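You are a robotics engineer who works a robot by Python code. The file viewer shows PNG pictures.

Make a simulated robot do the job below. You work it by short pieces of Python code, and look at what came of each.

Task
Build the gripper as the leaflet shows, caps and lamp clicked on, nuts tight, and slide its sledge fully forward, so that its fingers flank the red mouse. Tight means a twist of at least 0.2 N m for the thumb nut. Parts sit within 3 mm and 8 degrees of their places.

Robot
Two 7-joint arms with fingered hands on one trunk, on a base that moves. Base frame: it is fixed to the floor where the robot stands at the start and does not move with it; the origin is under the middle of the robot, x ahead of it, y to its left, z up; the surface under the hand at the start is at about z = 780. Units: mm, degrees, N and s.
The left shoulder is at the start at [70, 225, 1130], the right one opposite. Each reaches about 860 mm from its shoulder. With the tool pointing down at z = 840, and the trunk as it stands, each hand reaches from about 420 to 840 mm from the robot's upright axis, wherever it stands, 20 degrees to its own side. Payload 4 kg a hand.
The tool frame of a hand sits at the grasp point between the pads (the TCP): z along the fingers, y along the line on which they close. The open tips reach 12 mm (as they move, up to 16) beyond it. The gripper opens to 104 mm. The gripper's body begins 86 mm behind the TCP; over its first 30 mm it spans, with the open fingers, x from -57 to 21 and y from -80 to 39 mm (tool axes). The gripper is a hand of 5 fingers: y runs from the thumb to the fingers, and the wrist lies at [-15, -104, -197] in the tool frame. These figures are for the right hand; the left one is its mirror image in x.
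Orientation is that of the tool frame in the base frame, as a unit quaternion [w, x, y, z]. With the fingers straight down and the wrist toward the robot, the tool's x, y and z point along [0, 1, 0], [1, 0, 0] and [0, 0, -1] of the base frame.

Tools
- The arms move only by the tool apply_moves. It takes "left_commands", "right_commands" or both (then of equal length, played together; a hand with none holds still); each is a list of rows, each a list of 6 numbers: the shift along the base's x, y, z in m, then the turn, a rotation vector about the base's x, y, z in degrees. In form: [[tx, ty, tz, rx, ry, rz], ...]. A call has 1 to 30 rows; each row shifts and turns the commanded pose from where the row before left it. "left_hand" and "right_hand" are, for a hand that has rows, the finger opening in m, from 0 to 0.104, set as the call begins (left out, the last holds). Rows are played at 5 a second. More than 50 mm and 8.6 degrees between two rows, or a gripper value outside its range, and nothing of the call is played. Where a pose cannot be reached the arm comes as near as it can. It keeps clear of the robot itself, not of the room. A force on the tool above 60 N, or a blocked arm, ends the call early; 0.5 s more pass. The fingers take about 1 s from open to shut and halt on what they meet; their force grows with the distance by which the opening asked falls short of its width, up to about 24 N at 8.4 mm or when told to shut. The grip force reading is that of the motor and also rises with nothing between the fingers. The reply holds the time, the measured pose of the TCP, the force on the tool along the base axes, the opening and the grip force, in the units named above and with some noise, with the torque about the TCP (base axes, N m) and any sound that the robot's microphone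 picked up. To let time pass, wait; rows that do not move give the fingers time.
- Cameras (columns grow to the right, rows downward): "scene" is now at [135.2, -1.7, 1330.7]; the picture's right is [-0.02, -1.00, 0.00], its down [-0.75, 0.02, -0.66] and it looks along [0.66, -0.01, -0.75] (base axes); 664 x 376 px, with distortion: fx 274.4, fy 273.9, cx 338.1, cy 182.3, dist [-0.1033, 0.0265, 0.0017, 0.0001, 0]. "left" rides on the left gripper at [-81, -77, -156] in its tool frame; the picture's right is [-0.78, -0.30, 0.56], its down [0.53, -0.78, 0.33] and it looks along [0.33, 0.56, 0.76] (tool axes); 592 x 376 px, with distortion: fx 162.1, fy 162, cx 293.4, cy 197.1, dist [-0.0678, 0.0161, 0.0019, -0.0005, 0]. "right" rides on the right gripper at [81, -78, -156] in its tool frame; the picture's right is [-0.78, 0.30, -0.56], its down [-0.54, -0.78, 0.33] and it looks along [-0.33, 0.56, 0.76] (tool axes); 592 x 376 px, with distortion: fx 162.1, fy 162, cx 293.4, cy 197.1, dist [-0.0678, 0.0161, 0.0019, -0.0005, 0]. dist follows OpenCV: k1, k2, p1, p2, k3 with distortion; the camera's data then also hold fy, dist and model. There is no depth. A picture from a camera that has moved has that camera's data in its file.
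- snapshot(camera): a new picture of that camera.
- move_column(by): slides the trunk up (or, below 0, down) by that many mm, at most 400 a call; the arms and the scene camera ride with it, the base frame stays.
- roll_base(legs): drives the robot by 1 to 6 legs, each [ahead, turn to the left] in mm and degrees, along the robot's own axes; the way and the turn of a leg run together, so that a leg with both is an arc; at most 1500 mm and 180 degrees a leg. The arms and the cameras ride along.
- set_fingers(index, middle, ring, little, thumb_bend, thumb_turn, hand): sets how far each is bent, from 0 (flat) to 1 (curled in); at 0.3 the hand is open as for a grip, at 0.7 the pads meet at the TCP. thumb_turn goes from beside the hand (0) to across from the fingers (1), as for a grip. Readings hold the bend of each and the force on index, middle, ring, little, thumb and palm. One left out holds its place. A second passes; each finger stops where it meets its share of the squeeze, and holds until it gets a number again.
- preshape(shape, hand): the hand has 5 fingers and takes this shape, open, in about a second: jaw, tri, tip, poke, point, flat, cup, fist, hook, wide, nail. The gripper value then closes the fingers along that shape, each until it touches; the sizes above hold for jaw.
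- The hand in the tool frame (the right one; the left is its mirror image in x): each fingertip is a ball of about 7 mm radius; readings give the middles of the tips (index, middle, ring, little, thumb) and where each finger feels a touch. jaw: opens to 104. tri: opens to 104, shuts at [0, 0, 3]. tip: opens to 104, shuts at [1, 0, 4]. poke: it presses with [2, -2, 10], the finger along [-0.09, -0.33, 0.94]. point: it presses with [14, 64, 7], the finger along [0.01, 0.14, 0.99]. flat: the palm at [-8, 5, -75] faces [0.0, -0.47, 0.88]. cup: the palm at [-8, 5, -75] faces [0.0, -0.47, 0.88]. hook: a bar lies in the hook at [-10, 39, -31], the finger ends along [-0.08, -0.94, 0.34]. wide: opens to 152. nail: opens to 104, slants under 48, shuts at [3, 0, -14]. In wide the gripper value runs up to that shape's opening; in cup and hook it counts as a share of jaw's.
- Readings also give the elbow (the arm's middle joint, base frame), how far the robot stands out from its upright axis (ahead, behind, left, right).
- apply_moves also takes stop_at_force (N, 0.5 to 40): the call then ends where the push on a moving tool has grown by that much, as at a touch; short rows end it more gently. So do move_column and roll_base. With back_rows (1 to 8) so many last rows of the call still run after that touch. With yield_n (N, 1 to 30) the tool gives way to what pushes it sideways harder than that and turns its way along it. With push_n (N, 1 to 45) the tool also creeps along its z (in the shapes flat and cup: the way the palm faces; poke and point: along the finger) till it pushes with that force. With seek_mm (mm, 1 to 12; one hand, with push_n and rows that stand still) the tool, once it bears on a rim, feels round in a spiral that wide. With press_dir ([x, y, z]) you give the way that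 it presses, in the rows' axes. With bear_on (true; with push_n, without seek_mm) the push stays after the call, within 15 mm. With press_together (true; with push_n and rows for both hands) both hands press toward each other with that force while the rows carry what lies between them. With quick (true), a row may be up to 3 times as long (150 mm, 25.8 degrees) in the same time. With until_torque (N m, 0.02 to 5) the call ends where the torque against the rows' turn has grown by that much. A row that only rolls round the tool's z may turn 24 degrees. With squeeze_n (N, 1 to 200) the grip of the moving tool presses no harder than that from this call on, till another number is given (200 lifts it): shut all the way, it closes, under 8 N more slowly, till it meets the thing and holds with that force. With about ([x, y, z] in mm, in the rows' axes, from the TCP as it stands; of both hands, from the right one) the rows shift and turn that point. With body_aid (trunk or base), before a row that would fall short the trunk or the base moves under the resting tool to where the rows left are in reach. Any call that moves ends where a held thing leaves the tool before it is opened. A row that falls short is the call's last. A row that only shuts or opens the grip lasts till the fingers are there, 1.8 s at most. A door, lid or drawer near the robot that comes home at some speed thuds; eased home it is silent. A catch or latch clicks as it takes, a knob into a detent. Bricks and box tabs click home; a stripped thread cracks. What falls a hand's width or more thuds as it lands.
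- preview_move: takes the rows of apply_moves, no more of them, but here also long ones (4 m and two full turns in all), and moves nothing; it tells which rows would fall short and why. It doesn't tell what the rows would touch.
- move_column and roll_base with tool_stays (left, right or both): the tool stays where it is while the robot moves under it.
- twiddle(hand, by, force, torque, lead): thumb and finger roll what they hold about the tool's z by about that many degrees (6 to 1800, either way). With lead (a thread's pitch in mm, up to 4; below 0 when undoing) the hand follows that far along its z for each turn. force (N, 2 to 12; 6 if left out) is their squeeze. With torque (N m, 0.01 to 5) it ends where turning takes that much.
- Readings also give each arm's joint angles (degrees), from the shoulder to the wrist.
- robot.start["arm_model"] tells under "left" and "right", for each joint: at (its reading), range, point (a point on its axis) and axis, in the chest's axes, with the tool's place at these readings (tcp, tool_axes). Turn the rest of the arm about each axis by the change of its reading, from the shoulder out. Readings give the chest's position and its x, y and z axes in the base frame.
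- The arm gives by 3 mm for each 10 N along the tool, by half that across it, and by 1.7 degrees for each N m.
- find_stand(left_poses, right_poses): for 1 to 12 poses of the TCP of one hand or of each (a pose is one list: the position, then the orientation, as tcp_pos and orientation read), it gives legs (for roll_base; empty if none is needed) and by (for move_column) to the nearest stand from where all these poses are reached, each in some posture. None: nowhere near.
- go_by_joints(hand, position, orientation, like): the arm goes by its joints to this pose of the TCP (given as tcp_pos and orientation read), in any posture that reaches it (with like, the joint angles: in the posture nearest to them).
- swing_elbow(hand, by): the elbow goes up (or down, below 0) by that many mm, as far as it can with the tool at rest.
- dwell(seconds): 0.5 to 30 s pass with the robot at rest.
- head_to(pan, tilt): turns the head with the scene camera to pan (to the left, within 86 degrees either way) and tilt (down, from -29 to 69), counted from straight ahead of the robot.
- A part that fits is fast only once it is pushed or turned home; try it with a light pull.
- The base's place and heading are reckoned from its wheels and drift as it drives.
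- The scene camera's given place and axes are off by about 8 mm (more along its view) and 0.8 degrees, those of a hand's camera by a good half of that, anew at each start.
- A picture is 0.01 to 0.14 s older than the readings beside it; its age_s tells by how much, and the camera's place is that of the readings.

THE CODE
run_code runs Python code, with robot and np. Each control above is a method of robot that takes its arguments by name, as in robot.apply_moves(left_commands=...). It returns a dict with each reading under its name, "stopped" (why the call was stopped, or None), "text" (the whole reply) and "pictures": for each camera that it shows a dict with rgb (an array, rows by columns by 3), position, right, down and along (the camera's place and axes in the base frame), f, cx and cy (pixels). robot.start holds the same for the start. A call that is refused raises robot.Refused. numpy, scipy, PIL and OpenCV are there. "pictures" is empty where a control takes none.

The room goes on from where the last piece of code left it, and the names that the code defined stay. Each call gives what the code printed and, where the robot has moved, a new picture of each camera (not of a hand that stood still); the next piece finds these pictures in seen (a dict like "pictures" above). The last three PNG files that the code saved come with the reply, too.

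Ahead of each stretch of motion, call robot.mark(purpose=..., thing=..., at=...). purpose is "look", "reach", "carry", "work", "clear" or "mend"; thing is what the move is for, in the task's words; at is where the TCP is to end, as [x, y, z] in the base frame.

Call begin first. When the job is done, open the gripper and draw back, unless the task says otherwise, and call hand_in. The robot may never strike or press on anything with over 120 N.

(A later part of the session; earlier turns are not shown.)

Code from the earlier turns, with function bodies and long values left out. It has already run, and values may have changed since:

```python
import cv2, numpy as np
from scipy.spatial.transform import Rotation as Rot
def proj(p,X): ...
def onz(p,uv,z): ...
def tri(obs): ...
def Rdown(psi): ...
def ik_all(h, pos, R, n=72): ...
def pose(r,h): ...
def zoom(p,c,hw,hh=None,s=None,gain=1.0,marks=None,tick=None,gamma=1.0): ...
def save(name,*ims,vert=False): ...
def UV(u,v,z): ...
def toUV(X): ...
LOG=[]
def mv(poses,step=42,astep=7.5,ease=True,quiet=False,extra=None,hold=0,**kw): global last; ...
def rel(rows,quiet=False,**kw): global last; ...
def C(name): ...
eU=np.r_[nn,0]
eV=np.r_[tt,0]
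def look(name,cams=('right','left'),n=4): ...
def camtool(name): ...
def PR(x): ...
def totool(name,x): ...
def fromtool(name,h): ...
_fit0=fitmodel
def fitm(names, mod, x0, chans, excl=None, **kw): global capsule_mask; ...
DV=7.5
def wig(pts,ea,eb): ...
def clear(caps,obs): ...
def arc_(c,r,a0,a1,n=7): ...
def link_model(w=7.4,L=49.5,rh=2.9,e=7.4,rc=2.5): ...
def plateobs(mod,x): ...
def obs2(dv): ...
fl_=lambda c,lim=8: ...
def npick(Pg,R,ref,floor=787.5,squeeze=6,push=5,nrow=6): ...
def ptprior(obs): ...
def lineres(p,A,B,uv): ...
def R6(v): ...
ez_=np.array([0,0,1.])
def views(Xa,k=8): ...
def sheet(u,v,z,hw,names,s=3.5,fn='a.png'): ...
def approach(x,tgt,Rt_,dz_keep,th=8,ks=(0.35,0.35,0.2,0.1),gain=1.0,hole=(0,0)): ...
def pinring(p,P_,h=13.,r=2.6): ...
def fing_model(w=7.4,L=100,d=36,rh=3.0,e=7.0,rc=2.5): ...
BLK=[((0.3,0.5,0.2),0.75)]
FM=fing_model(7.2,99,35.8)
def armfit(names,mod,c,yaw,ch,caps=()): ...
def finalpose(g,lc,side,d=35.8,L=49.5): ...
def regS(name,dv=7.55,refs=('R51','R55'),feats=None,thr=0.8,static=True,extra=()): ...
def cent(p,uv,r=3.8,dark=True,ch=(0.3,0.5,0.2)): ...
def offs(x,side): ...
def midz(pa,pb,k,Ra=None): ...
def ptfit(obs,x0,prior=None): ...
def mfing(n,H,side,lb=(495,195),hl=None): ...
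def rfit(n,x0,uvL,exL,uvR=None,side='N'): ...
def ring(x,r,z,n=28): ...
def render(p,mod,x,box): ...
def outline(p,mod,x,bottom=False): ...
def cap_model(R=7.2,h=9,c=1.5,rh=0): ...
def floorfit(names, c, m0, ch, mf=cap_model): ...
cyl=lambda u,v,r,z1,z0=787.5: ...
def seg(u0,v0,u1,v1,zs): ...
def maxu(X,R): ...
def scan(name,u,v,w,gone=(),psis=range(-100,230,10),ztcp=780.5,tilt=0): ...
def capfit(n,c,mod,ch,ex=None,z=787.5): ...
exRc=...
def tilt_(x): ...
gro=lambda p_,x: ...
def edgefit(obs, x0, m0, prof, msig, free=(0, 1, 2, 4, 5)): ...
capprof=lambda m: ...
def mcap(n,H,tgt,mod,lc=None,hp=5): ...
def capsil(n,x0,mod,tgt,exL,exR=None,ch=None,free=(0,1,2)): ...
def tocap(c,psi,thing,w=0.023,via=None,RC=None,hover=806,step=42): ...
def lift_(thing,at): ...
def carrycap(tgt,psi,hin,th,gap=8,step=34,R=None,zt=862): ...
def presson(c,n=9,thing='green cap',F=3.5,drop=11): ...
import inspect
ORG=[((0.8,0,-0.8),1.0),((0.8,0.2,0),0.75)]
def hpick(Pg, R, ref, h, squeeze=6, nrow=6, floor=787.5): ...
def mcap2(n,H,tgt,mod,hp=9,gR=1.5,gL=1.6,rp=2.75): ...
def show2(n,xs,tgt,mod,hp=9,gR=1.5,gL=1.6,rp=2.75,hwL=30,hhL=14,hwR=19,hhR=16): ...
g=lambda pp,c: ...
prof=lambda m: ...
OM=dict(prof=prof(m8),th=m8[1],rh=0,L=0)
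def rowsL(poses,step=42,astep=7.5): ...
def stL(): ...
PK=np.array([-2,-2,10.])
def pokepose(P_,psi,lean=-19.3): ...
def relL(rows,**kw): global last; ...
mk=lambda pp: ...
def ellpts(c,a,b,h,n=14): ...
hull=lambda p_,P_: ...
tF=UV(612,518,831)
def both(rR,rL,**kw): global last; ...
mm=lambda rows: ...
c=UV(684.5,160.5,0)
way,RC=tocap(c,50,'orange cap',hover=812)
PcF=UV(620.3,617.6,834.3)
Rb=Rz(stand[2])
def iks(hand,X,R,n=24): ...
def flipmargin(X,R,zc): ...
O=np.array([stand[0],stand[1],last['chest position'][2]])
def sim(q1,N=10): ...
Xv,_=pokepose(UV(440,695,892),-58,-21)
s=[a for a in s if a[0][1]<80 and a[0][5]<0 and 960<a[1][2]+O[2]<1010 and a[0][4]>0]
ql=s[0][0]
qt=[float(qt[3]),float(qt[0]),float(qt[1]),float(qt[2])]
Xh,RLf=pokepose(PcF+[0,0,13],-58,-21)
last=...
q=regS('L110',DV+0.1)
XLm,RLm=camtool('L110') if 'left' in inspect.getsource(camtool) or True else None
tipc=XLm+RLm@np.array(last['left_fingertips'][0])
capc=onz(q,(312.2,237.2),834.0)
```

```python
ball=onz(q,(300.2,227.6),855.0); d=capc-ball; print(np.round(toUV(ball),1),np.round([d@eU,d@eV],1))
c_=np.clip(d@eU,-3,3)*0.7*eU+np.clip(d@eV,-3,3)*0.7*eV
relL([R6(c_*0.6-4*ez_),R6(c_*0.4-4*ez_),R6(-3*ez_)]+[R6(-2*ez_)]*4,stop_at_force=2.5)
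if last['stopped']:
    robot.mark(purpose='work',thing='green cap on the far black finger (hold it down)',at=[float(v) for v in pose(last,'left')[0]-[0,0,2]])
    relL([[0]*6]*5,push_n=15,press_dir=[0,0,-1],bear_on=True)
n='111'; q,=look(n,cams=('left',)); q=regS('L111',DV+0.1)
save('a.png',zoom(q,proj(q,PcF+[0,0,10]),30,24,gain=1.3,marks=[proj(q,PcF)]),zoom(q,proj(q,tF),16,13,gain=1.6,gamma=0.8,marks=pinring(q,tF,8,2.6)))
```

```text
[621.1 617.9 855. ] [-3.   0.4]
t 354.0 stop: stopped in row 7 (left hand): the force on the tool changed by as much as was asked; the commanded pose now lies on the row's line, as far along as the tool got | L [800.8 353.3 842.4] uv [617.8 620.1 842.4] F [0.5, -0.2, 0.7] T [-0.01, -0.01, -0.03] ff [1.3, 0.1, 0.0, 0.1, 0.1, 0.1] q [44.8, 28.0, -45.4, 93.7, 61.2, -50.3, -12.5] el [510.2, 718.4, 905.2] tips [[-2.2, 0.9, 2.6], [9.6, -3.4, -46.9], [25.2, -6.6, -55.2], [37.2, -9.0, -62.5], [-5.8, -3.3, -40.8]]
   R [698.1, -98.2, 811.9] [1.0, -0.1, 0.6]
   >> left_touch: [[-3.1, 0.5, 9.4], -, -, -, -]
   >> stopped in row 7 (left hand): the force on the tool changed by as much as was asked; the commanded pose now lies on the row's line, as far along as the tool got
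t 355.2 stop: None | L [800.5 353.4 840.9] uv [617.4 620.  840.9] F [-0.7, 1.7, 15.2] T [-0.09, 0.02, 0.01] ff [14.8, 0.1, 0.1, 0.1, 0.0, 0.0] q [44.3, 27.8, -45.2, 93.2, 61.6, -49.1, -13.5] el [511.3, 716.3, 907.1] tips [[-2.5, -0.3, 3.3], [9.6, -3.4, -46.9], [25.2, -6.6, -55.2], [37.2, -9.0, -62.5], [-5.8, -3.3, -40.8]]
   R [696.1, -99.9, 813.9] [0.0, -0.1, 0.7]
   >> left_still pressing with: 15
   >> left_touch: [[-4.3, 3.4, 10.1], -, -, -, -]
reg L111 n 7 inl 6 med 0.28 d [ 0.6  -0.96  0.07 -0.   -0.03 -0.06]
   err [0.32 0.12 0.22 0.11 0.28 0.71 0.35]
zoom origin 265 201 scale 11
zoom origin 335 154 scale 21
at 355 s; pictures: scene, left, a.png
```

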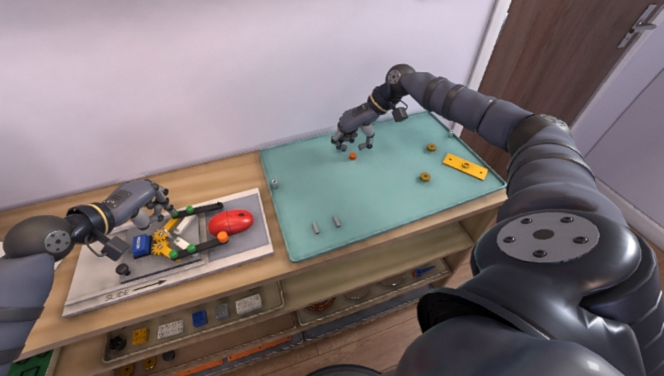

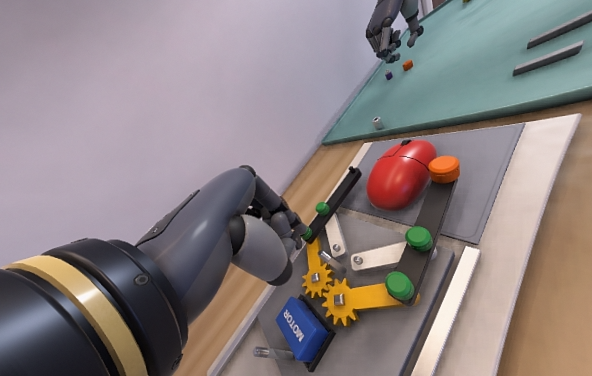

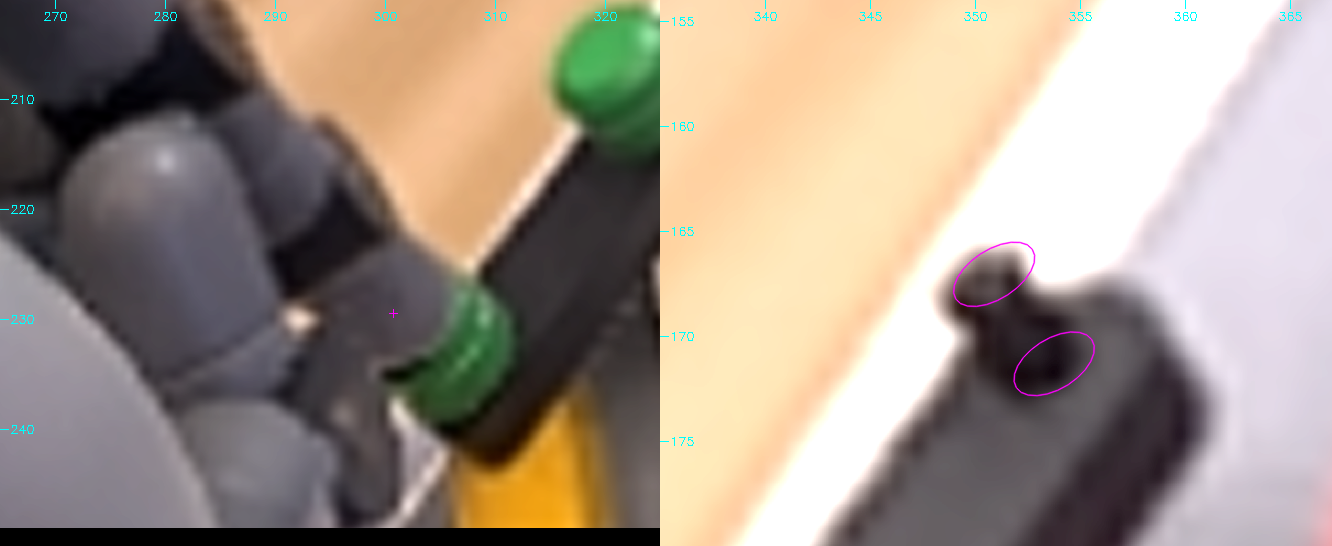

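```python
print('pin top',np.round(toUV(onz(q,(350.3,167.4),831)),1),'base',np.round(toUV(onz(q,(352.9,171.2),823)),1))
print(np.round(toUV(tri([(q,(350.3,167.4)),(C('R87'),(328.6,326.6)),(C('L96'),(561.6,182.0))])[0]),1))
n='112'; look(n,cams=('right',)); x=capfit(n,c,cap_model(9.45,13.3,1.9),ORG)
robot.mark(purpose='reach',thing='orange cap',at=[float(v) for v in pose(last,'right')[0]-[0,0,31]])
ok=hpick(x[:3],RC,'R'+n,8.0,squeeze=9)
if ok: lift_('orange cap',tF+[0,0,-10])
n='113'; look(n); p=C('R'+n)
hin=np.array([2.0,-1.4,-17.6])
x0=fromtool('R'+n,(hin,Rdown(0).T))
xh=fitm(['R'+n],OM,x0,ORG[:1],excl={'R'+n:exRc},fing=False,free=(0,1)); print(totool('R'+n,xh)[0])
save('a.png',zoom(p,(296,226),16,13,s=24,gain=1.2,gamma=0.9,marks=outline(p,OM,xh)),zoom(p,(296,226),16,13,s=24,gain=1.2,gamma=0.9))
```

```text
pin top [612.5 518.6 831. ] base [613.4 517.9 823. ]
[613.2 517.7 830.7]
fit ['R112'] uv [683.08 159.93 800.8 ] yaw,rx,ry [0. 0. 0.] se [0.24 0.24] m [] cost 9.7
move [  0.   -2.7 -31.8] [-0.3 -0.   0.1]
t 357.9 stop: None | X [ 696.9 -101.7  781.1] uv [686.2 158.4] psi 49.9 z [-0.001  0.004] F [-0.3, -0.3, 0.1] T [0.02, -0.01, -0.03] w 28.3 g 0.0
   tips [2.5, 22.3, -14.2] [0.9, -22.4, -15.4] ff [0.0, 0.1, 0.1, 0.0, 0.0, 0.1] q [46.3, 66.7, -51.2, 74.1, 107.7, -62.6, -61.6] el [335.0, -158.6, 1018.4]
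   >> left_still pressing with: 15
   >> left_touch: [[-4.3, 3.0, 9.9], -, -, -, -]
   tips z [795.4 796.4]
t 360.0 stop: None | X [ 697.1 -101.7  781.1] uv [686.4 158.5] psi 49.9 z [-0.001  0.004] F [0.6, -0.5, 1.0] T [0.0, 0.01, -0.03] w 13.6 g 9.2
   tips [3.2, 13.6, -13.3] [3.3, -16.5, -14.5] ff [8.5, 0.0, 0.0, 0.1, 8.6, 0.0] q [46.3, 66.7, -51.2, 74.1, 107.7, -62.6, -61.6] el [335.0, -158.6, 1018.4]
   >> left_still pressing with: 15
   >> left_touch: [[-3.0, 2.8, 8.3], -, -, -, -]
   >> right_touch: [[2.3, 9.0, -11.1], -, -, -, [1.6, -9.6, -11.3]]
t 361.9 stop: None | X [697.2 -99.7 806.1] uv [685.8 160.4] psi 49.9 z [-0.001  0.004] F [-0.2, 1.6, -0.3] T [-0.02, 0.0, -0.01] w 13.6 g 8.6
   tips [2.6, 13.8, -13.8] [3.3, -16.5, -14.5] ff [8.4, 0.0, 0.0, 0.0, 8.4, 0.0] q [48.1, 67.7, -50.4, 75.5, 107.3, -64.9, -59.5] el [335.7, -163.1, 1027.5]
   >> left_still pressing with: 15
   >> left_touch: [[-1.8, 3.8, 9.4], -, -, -, -]
   >> right_touch: [[2.6, 9.1, -10.2], -, -, -, [1.6, -9.2, -11.9]]
fit ['R113'] uv [686.35 160.34 823.11] yaw,rx,ry [49.9  0.1  0.1] se [0.24 0.18] m [] cost 27.8
[  0.1214259    0.92622582 -17.60205982]
zoom origin 280 213 scale 24
zoom origin 280 213 scale 24
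at 362 s; pictures: scene, right, a.png
```

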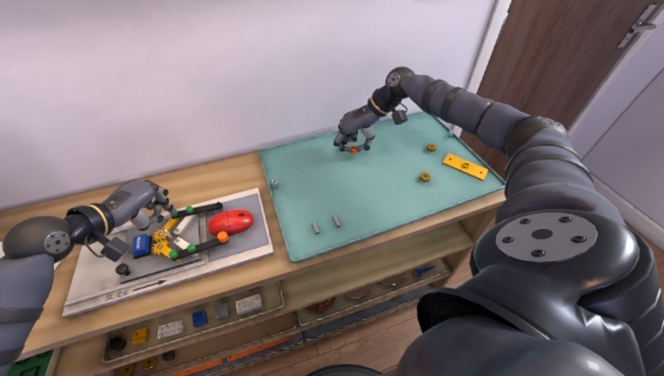

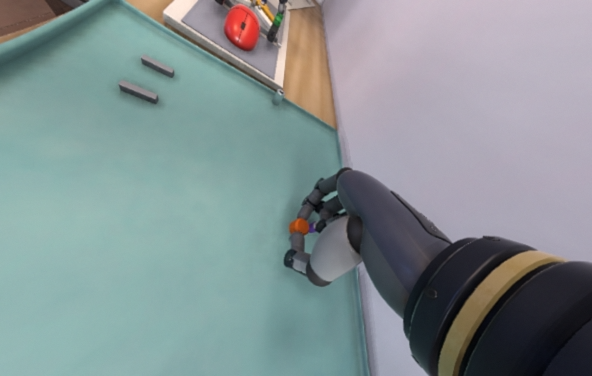

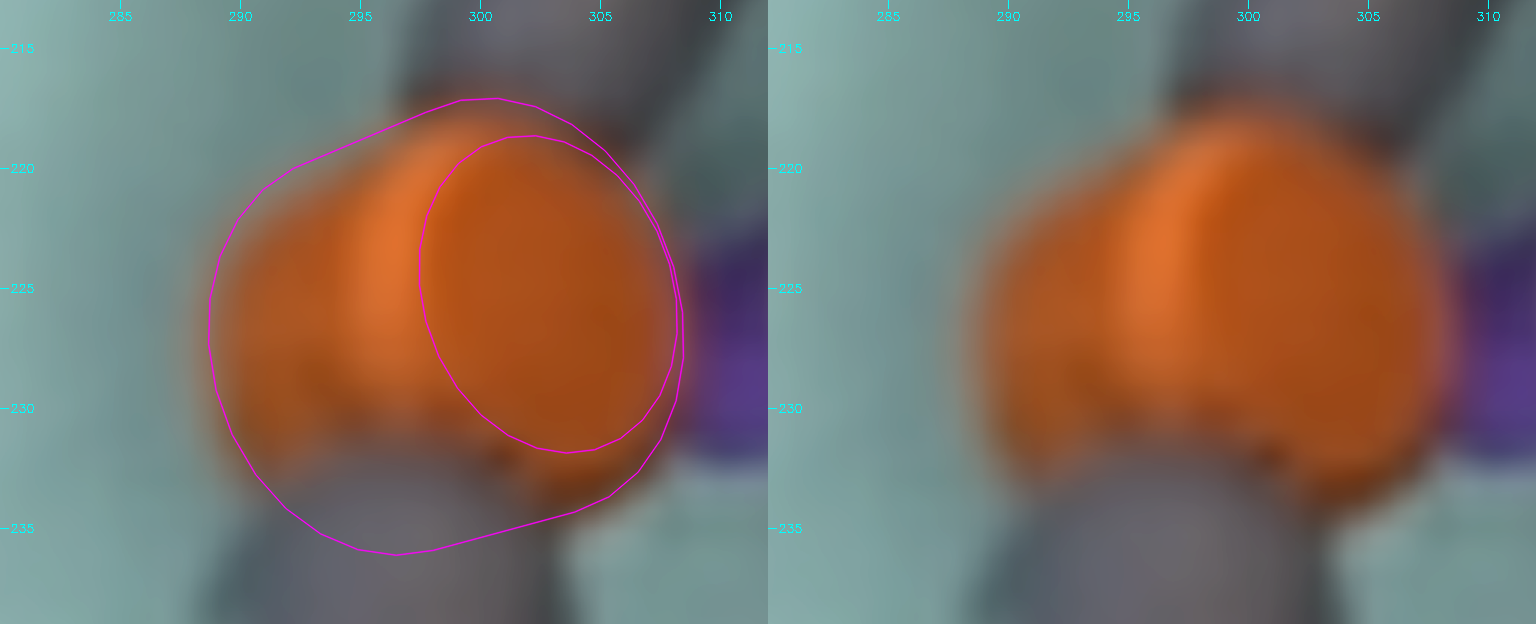

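```python
hin=np.array([2.0,-1.2,-20.6]); tgt=UV(613.0,518.0,830.8)
way=carrycap(tgt,52,hin,13.85,gap=7.5); mv(way,step=34)
def mcap3(n,H,tgt,mod,hp=7.8,gR=1.3,gL=1.5):
    p,q=look(n); q=regS('L'+n,DV+0.1); p=regS('R'+n,DV+0.1)
    x0=fromtool('R'+n,H); bt=x0[:3]+PR(x0)@[0,0,-mod['th']]; print('bottom minus pin',np.round([(bt-tgt)@eU,(bt-tgt)@eV,(bt-tgt)[2]],2),'tilt',tilt_(x0))
    show2(n,[x0,None],tgt,mod,hp,gR,gL,2.6,hwL=22,hhL=13); return p,q,x0
n='114'; p,q,x0=mcap3(n,(hin,Rdown(0).T),tgt,OM)
print(last['left_contact_force'],last['left_tcp_pos'])
```

```text
rows 14 max u [750, 749, 745, 739, 732, 726, 719, 713, 706, 700, 693, 686, 681, 679, 679]
every row is in reach
right fingertips at the last pose, as now bent (base frame): [[768.0, 271.0, 844.0], [767.0, 252.0, 890.0], [779.0, 240.0, 897.0], [788.0, 232.0, 902.0], [750.0, 247.0, 846.0]]
t 365.2 stop: None | X [762.1 257.4 829.9] uv [616.5 516.7] psi 52.1 z [ 0.004 -0.006] F [0.5, 0.3, 0.7] T [0.01, 0.0, 0.02] w 13.7 g 8.0
   tips [3.8, 14.2, -14.0] [1.8, -15.9, -14.9] ff [9.0, 0.1, 0.0, 0.0, 8.9, 0.0] q [61.8, 33.8, -63.9, 92.3, 70.2, -62.9, -5.9] el [487.4, -44.1, 983.7]
   >> left_still pressing with: 15
   >> left_touch: [[-1.9, 3.7, 9.0], -, -, -, -]
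   >> right_touch: [[1.8, 9.0, -9.6], -, -, -, [1.0, -10.2, -14.3]]
reg L114 n 7 inl 7 med 0.21 d [ 1.14 -1.24  0.74 -0.01 -0.05 -0.06]
   err [0.26 0.08 0.32 0.21 0.2  0.38 0.15]
reg R114 n 9 inl 9 med 0.15 d [-0.06  0.05 -0.07 -0.01 -0.01  0.  ]
   err [0.1  0.15 0.08 0.21 0.44 0.3  0.11 0.09 0.31]
bottom minus pin [ 0.87 -1.1   5.18] tilt [-0.2  0.3]
zoom origin 277 212 scale 21
zoom origin 277 212 scale 21
zoom origin 325 149 scale 24
zoom origin 325 149 scale 24
[-2.4, 3.1, 15.2] [801.1, 352.8, 838.6]
at 365 s; pictures: scene, right, a.png, b.png
```

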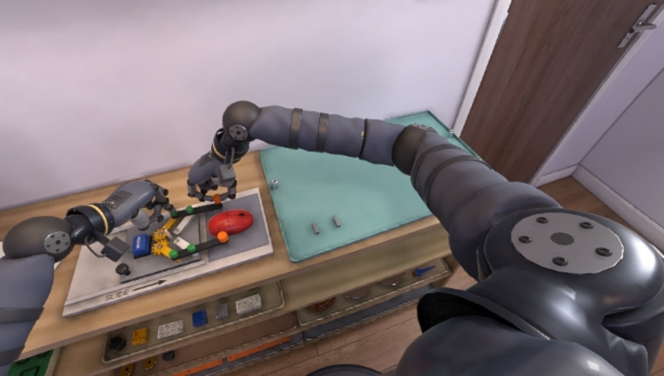

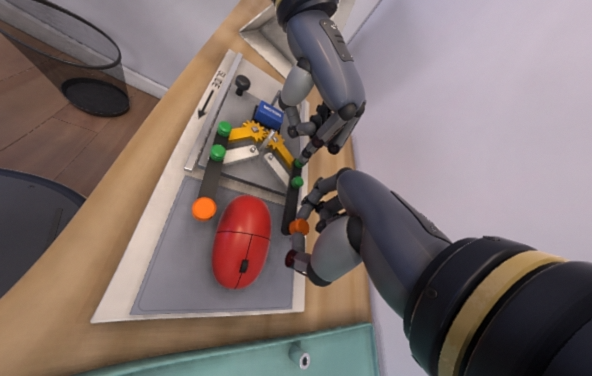

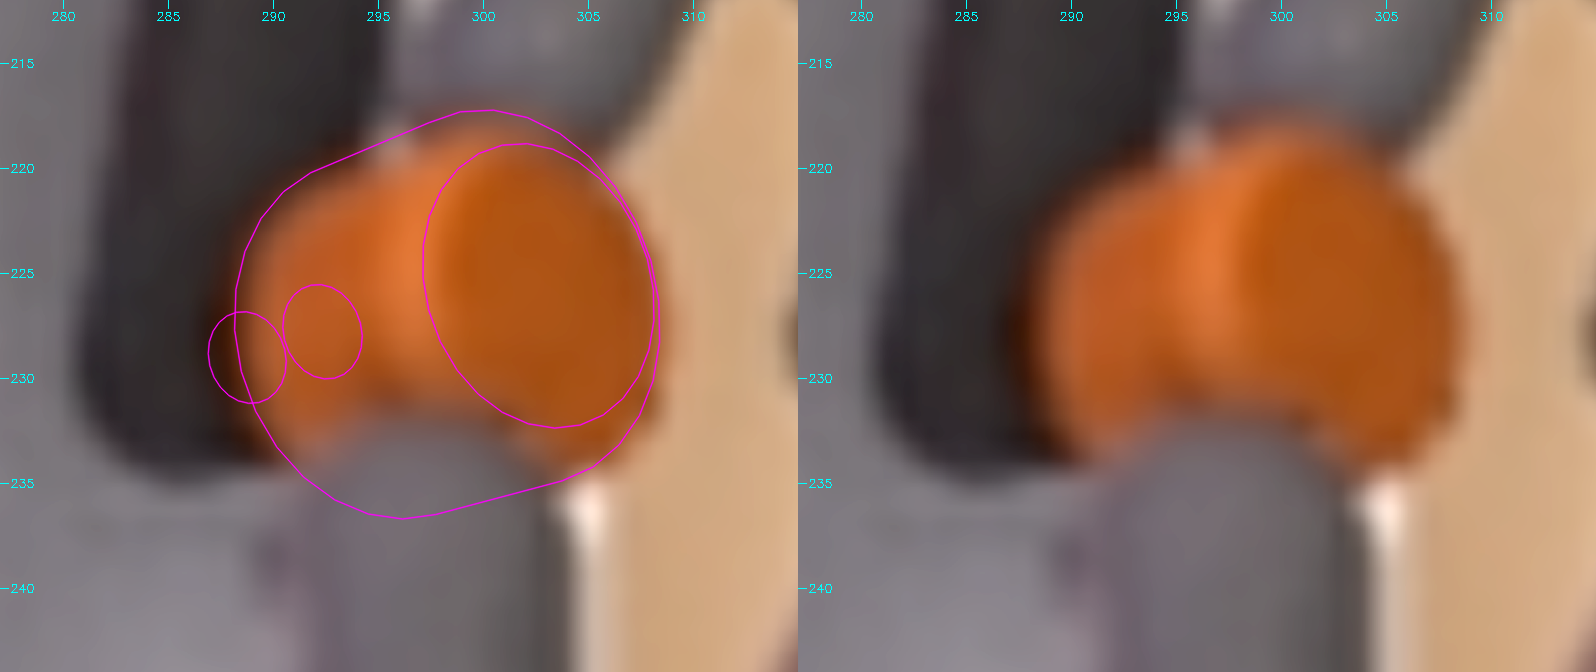

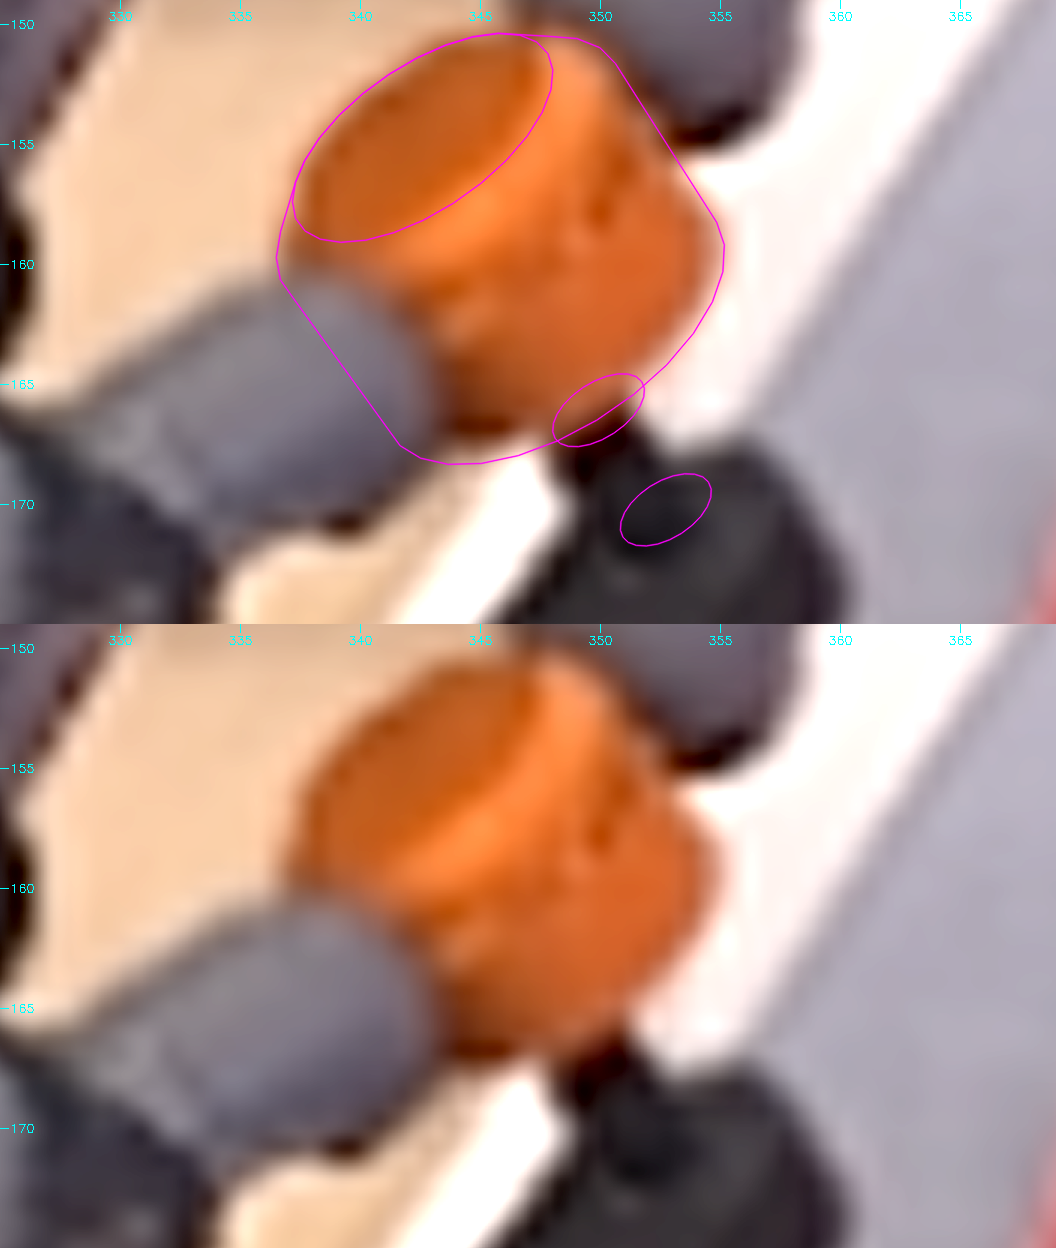

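```python
obs=[('L114',2,[(354.8,159.3),(354.2,161.8),(352.5,164.2),(350.5,165.9),(348,167),(345,167.5),(354,157)]),
     ('L114',0,[(337.6,157),(339,154),(341.5,151.9),(344,150.7),(347.3,151.8),(346.3,154.3),(343.8,156.8),(341,158.5)]),
     ('R114',2,[(288.6,228),(289,224.5),(290.7,221.8),(293,220.3),(289.3,231.5),(290.8,234)]),
     ('R114',0,[(298.2,225),(299,221),(308.5,226),(307.3,222.3)]),
     ('R114',1,[(308.3,231),(306.5,234),(299.5,218)])]
xe,me=edgefit(obs,x0,[9.5,13.5,2.5,7.1],prof,[0.3,0.5,0.4,0.4])
bt=xe[:3]+PR(xe)@[0,0,-me[1]]; print('bottom',np.round(toUV(bt),2),totool('R114',xe)[0])
print('pin base L',np.round(toUV(onz(q,(351.9,170.6),823)),1))
a_=UV(619,617.5,823); b_=UV(613,518,823); yawF=np.degrees(np.arctan2(*(b_-a_)[1::-1]))
xf=_fit0(['R114'],FM,np.r_[a_,yawF,0,0],BLK,free=(0,1,3),extra_caps=[(UV(619,617.5,826),UV(619,617.5,860),10),(UV(616.5,581.5,826),UV(616.5,581.5,830),8.5),(xe[:3]-[0,0,9],xe[:3]-[0,0,4],11.5)])
print('pin from finger',np.round(toUV(xf[:3]+PR(xf)@[99,0,0]),1))
save('a.png',zoom(p,(290,200),24,44,s=10,gain=1.6,gamma=0.8,marks=outline(p,FM,xf,True)+outline(p,OM,xe)),zoom(q,(345,175),24,34,s=12,gain=1.6,gamma=0.8,marks=outline(q,FM,xf,True)+outline(q,OM,xe)))
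```

```text
edgefit top [614.82 516.66 849.64] tilt [3.  1.2] m [ 9.57 13.79  2.44  7.14] se [0.31 0.25 0.27 1.29 1.74 0.15 0.26 0.37 0.26] rms 0.60
bottom [614.1  516.36 835.87] [  0.95041612  -1.20415539 -20.39224902]
pin base L [613.9 518.7 823. ]
fit ['R114'] uv [620.29 617.9  823.  ] yaw,rx,ry [-115.5    0.     0. ] se [0.41 0.38 0.43] m [] cost 58.8
pin from finger [613.1 519.2 823. ]
zoom origin 266 156 scale 10
zoom origin 321 141 scale 12
at 365 s; pictures: a.png
```

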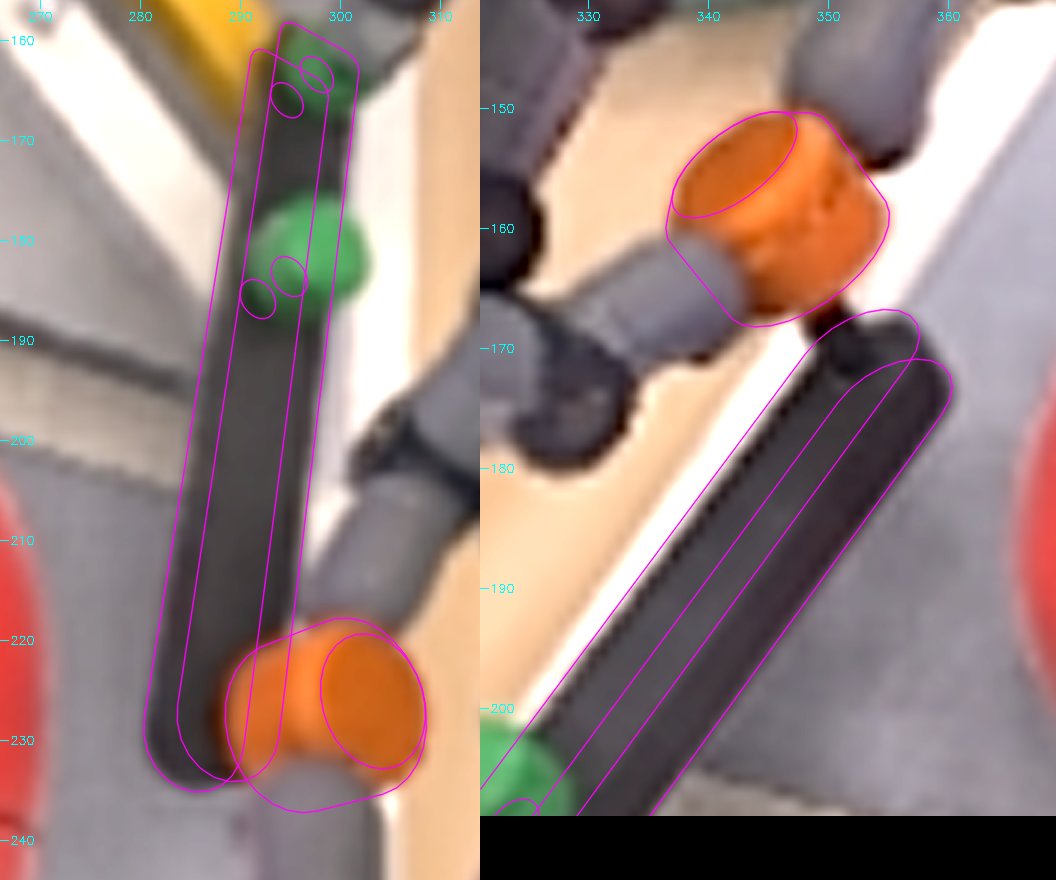

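```python
tgt=UV(613.2,518.9,830.8)
c_=-0.85*eU+2.3*eV
robot.mark(purpose='work',thing='orange cap',at=[float(v) for v in pose(last,'right')[0]+c_-[0,0,13]])
rel([R6(c_*0.55-0.8*ez_),R6(c_*0.45-1.0*ez_),R6(-1.2*ez_)]+[R6(-1.5*ez_)]*6,stop_at_force=3.0)
n='115'; H=totool('R114',xe); p,q,x0=mcap3(n,H,tgt,OM)
print(last['left_contact_force'],last['left_tcp_pos'])
```

```text
t 367.4 stop: stopped in row 9 (right hand): the force on the tool changed by as much as was asked; the commanded pose now lies on the row's line, as far along as the tool got | X [761.  261.8 822.5] uv [613.9 520.4] psi 51.9 z [ 0.004 -0.006] F [-0.6, -1.3, 0.5] T [-0.01, -0.01, 0.0] w 13.5 g 8.7
   tips [4.7, 12.9, -14.4] [2.8, -15.9, -13.7] ff [7.9, 0.0, 0.0, 0.1, 8.3, 0.0] q [61.2, 33.2, -64.2, 91.9, 69.4, -62.3, -5.7] el [486.4, -42.6, 979.3]
   >> left_still pressing with: 15
   >> left_touch: [[-1.7, 4.3, 9.5], -, -, -, -]
   >> right_touch: [[2.5, 8.1, -9.9], -, -, -, [0.9, -10.2, -9.5]]
   >> stopped in row 9 (right hand): the force on the tool changed by as much as was asked; the commanded pose now lies on the row's line, as far along as the tool got
reg L115 n 7 inl 7 med 0.19 d [ 1.18 -1.18  0.7  -0.01 -0.06 -0.05]
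   err [0.26 0.06 0.29 0.19 0.15 0.38 0.19]
reg R115 n 10 inl 10 med 0.22 d [ 0.99 -0.3  -0.89 -0.09 -0.04 -0.05]
   err [0.1  0.09 0.15 0.23 0.45 0.33 0.35 0.21 0.06 0.31]
bottom minus pin [-0.66  0.67 -1.77] tilt [2.9 1.2]
zoom origin 277 212 scale 21
zoom origin 277 212 scale 21
zoom origin 328 154 scale 24
zoom origin 328 154 scale 24
[-1.0, 2.5, 15.0] [801.2, 352.6, 838.6]
at 367 s; pictures: scene, right, a.png, b.png
```

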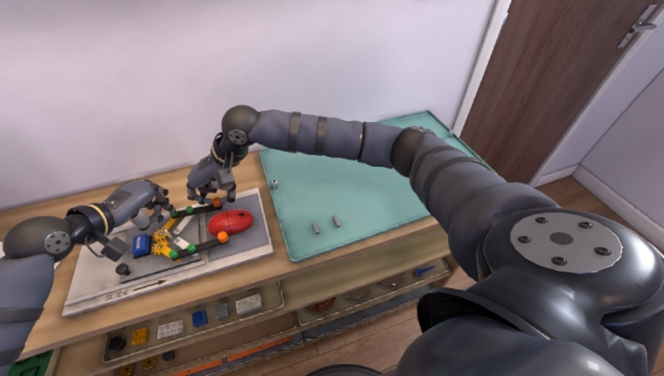

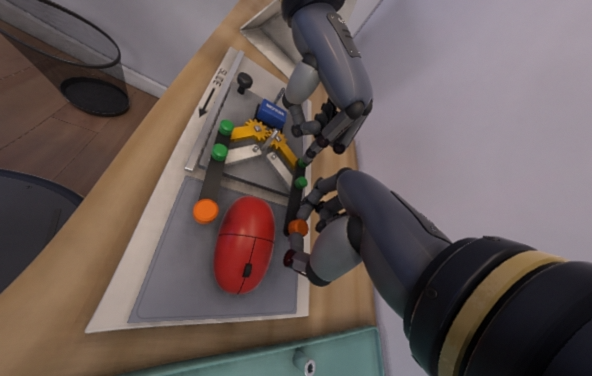

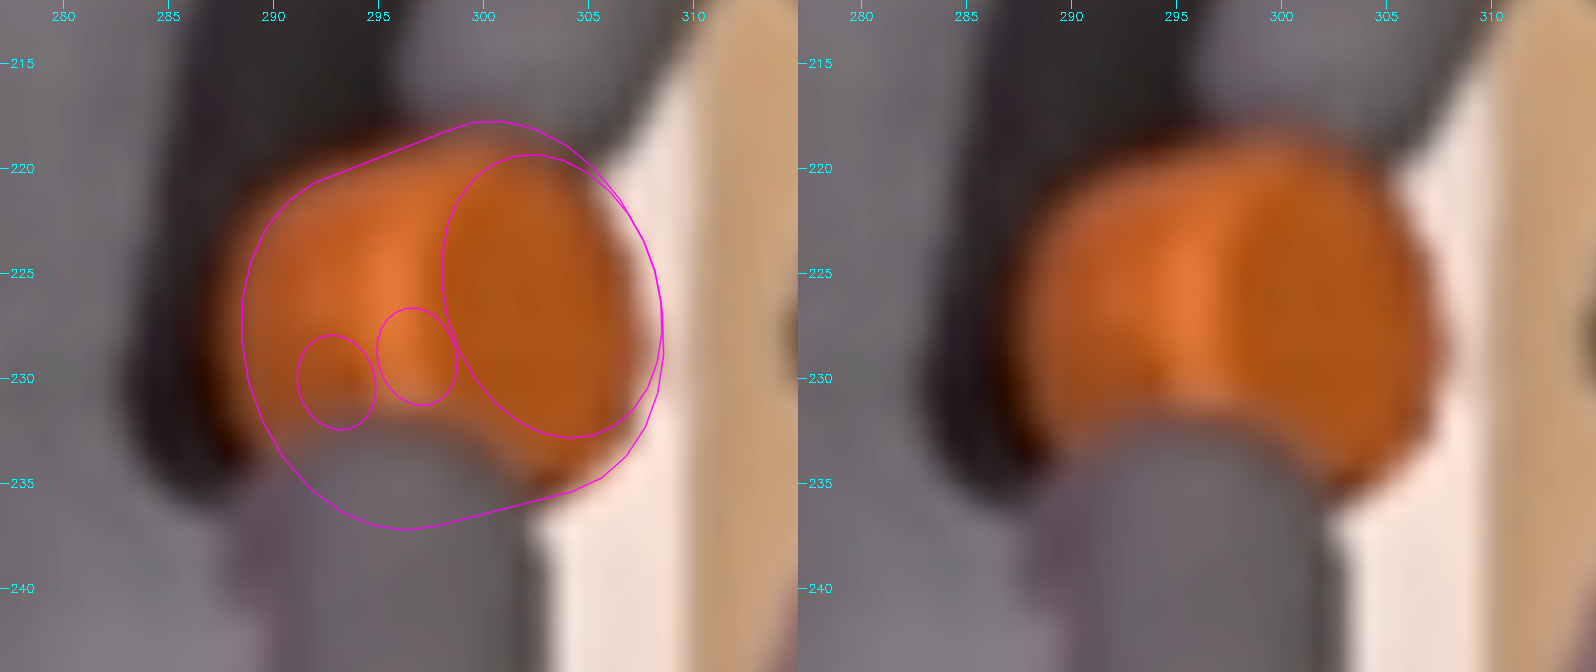

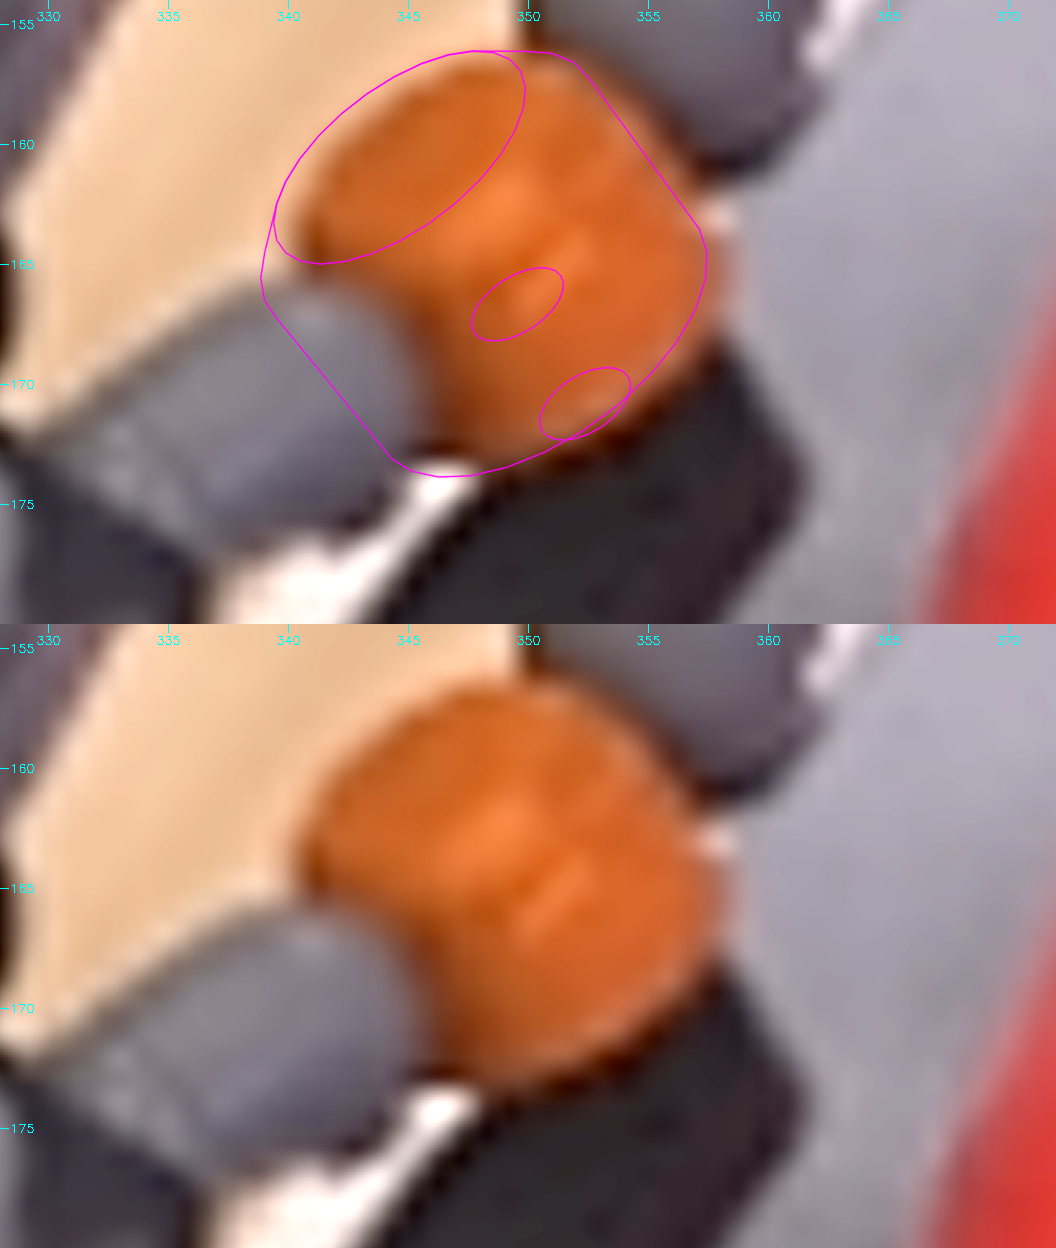

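```python
rel(wig([(0.35,-0.4),(0.7,-0.8)],eU,eV)+[[0]*6]*8,push_n=8.5,press_dir=[0,0,-1],squeeze_n=12,right_hand=0.0)
n='116'; p,q,x0=mcap3(n,H,tgt,OM)
print(last['left_contact_force'],last['left_tcp_pos'])
```

```text
t 369.5 stop: None | X [763.  259.7 818.3] uv [616.5 519.1] psi 51.9 z [ 0.006 -0.002] F [-0.5, 0.2, 5.9] T [-0.02, 0.05, -0.02] w 14.0 g 12.4
   tips [3.5, 13.1, -14.2] [3.0, -16.1, -15.4] ff [13.7, 0.1, 0.1, 0.0, 13.2, 0.0] q [60.6, 33.2, -64.2, 91.5, 69.3, -61.6, -6.3] el [484.0, -42.3, 973.5]
   >> left_still pressing with: 15
   >> left_touch: [[-1.9, 4.7, 9.0], -, -, -, -]
   >> right_touch: [[1.4, 8.5, -8.9], -, -, -, [0.8, -11.2, -8.1]]
reg L116 n 7 inl 7 med 0.19 d [ 1.22 -1.22  0.75 -0.02 -0.06 -0.05]
   err [0.24 0.05 0.25 0.15 0.17 0.35 0.19]
reg R116 n 11 inl 9 med 0.13 d [-0.49  0.92 -0.17 -0.01  0.01  0.03]
   err [0.11 0.09 0.12 0.19 0.66 0.51 0.31 0.05 0.13 0.05 0.17]
bottom minus pin [ 0.44  0.31 -6.43] tilt [2.9 1. ]
zoom origin 277 212 scale 21
zoom origin 277 212 scale 21
zoom origin 329 157 scale 24
zoom origin 329 157 scale 24
[0.0, 1.9, 14.5] [800.8, 352.9, 838.7]
at 370 s; pictures: scene, right, a.png, b.png
```

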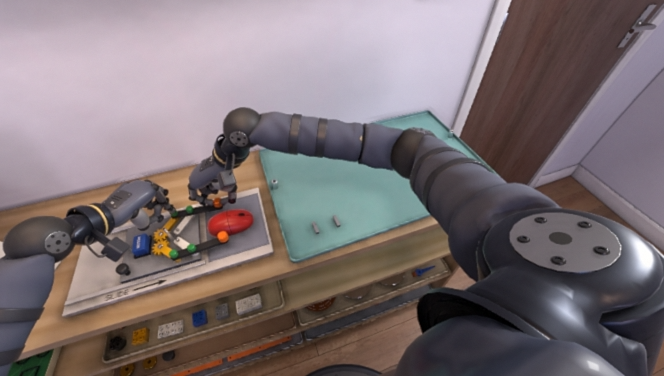

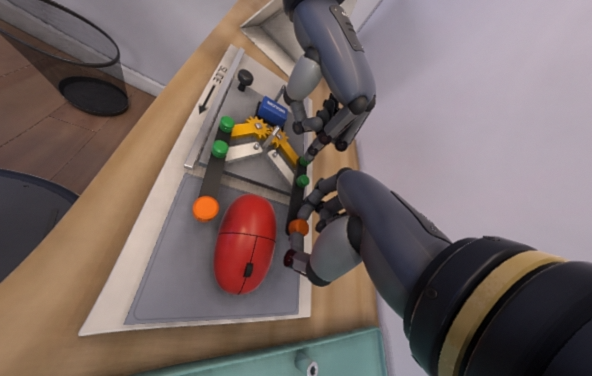

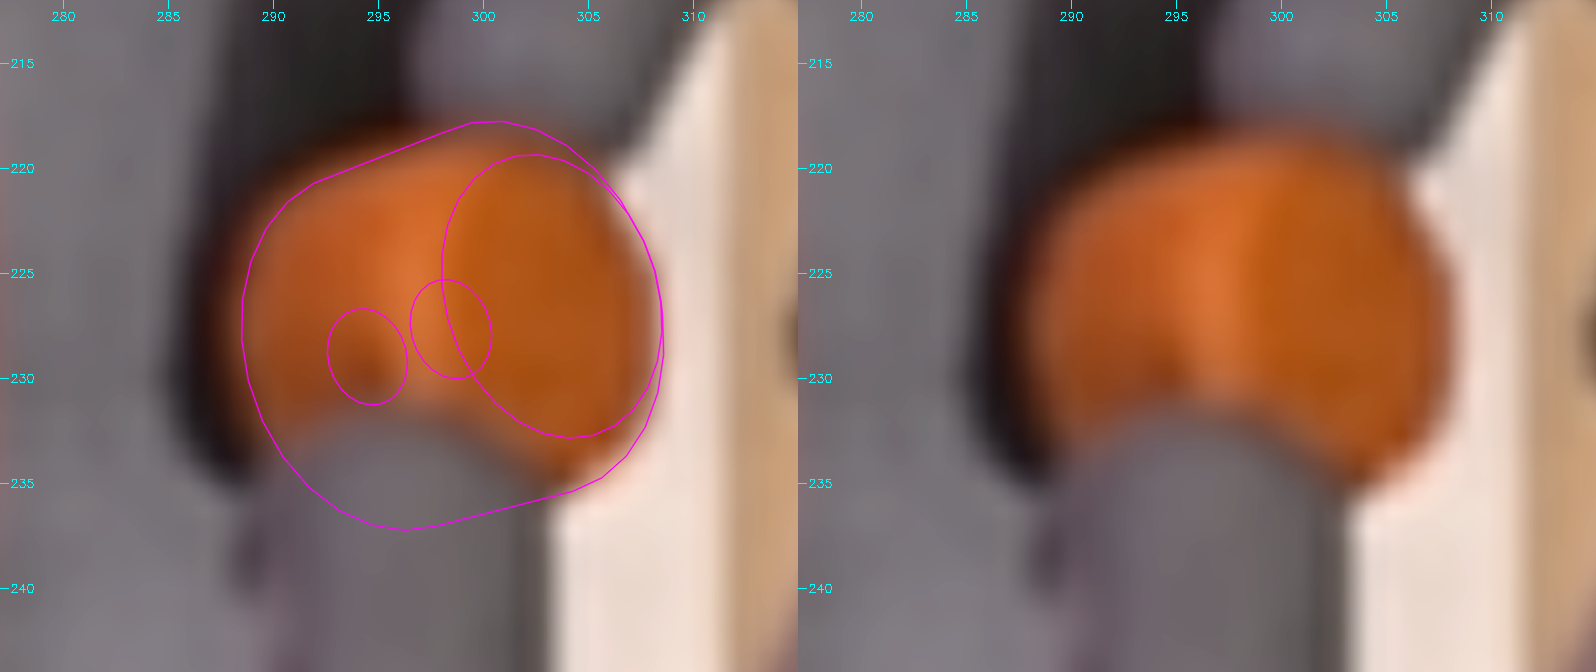

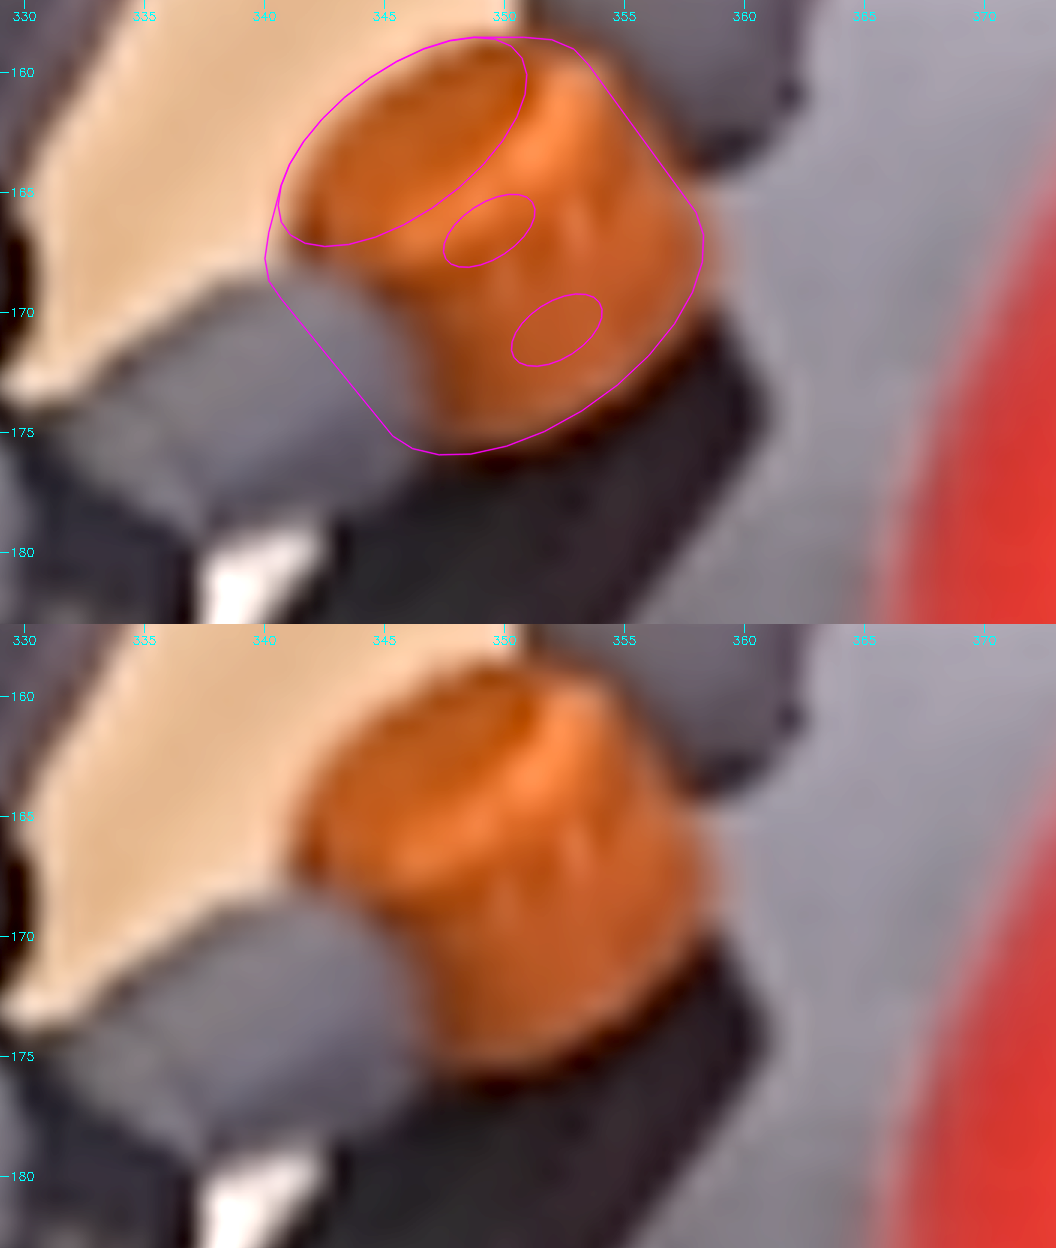

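```python
rel([[0]*6]*6,push_n=8.5,press_dir=[0,0,-1])
n='117'; p,q,x0=mcap3(n,H,tgt,OM)
print(last['left_contact_force'],last['left_tcp_pos'])
```

```text
t 370.9 stop: None | X [761.8 260.1 816. ] uv [615.3 519.1] psi 51.9 z [ 0.008 -0.003] F [-1.0, 0.9, 7.9] T [-0.03, -0.01, -0.01] w 14.0 g 12.1
   tips [3.5, 13.1, -14.2] [3.0, -16.1, -15.4] ff [14.0, 0.0, 0.0, 0.0, 13.9, 0.1] q [60.4, 33.2, -64.3, 91.4, 69.1, -61.3, -6.4] el [486.3, -41.8, 976.6]
   >> left_still pressing with: 15
   >> left_touch: [[-1.6, 4.3, 9.5], -, -, -, -]
   >> right_touch: [[2.3, 7.7, -8.6], -, -, -, [0.4, -11.3, -7.5]]
   >> heard: snap
reg L117 n 7 inl 7 med 0.18 d [ 1.19 -1.13  0.76 -0.01 -0.06 -0.05]
   err [0.25 0.05 0.26 0.16 0.16 0.38 0.18]
reg R117 n 11 inl 10 med 0.23 d [-0.76  0.55 -0.21 -0.04  0.02  0.05]
   err [0.26 0.28 0.12 0.12 0.53 0.48 0.37 0.05 0.13 0.12 0.23]
bottom minus pin [ 0.33  0.99 -9.  ] tilt [2.8 0.9]
zoom origin 277 212 scale 21
zoom origin 277 212 scale 21
zoom origin 330 158 scale 24
zoom origin 330 158 scale 24
[-0.3, 2.2, 13.8] [800.8, 352.7, 838.7]
at 371 s; pictures: scene, a.png, b.png
```

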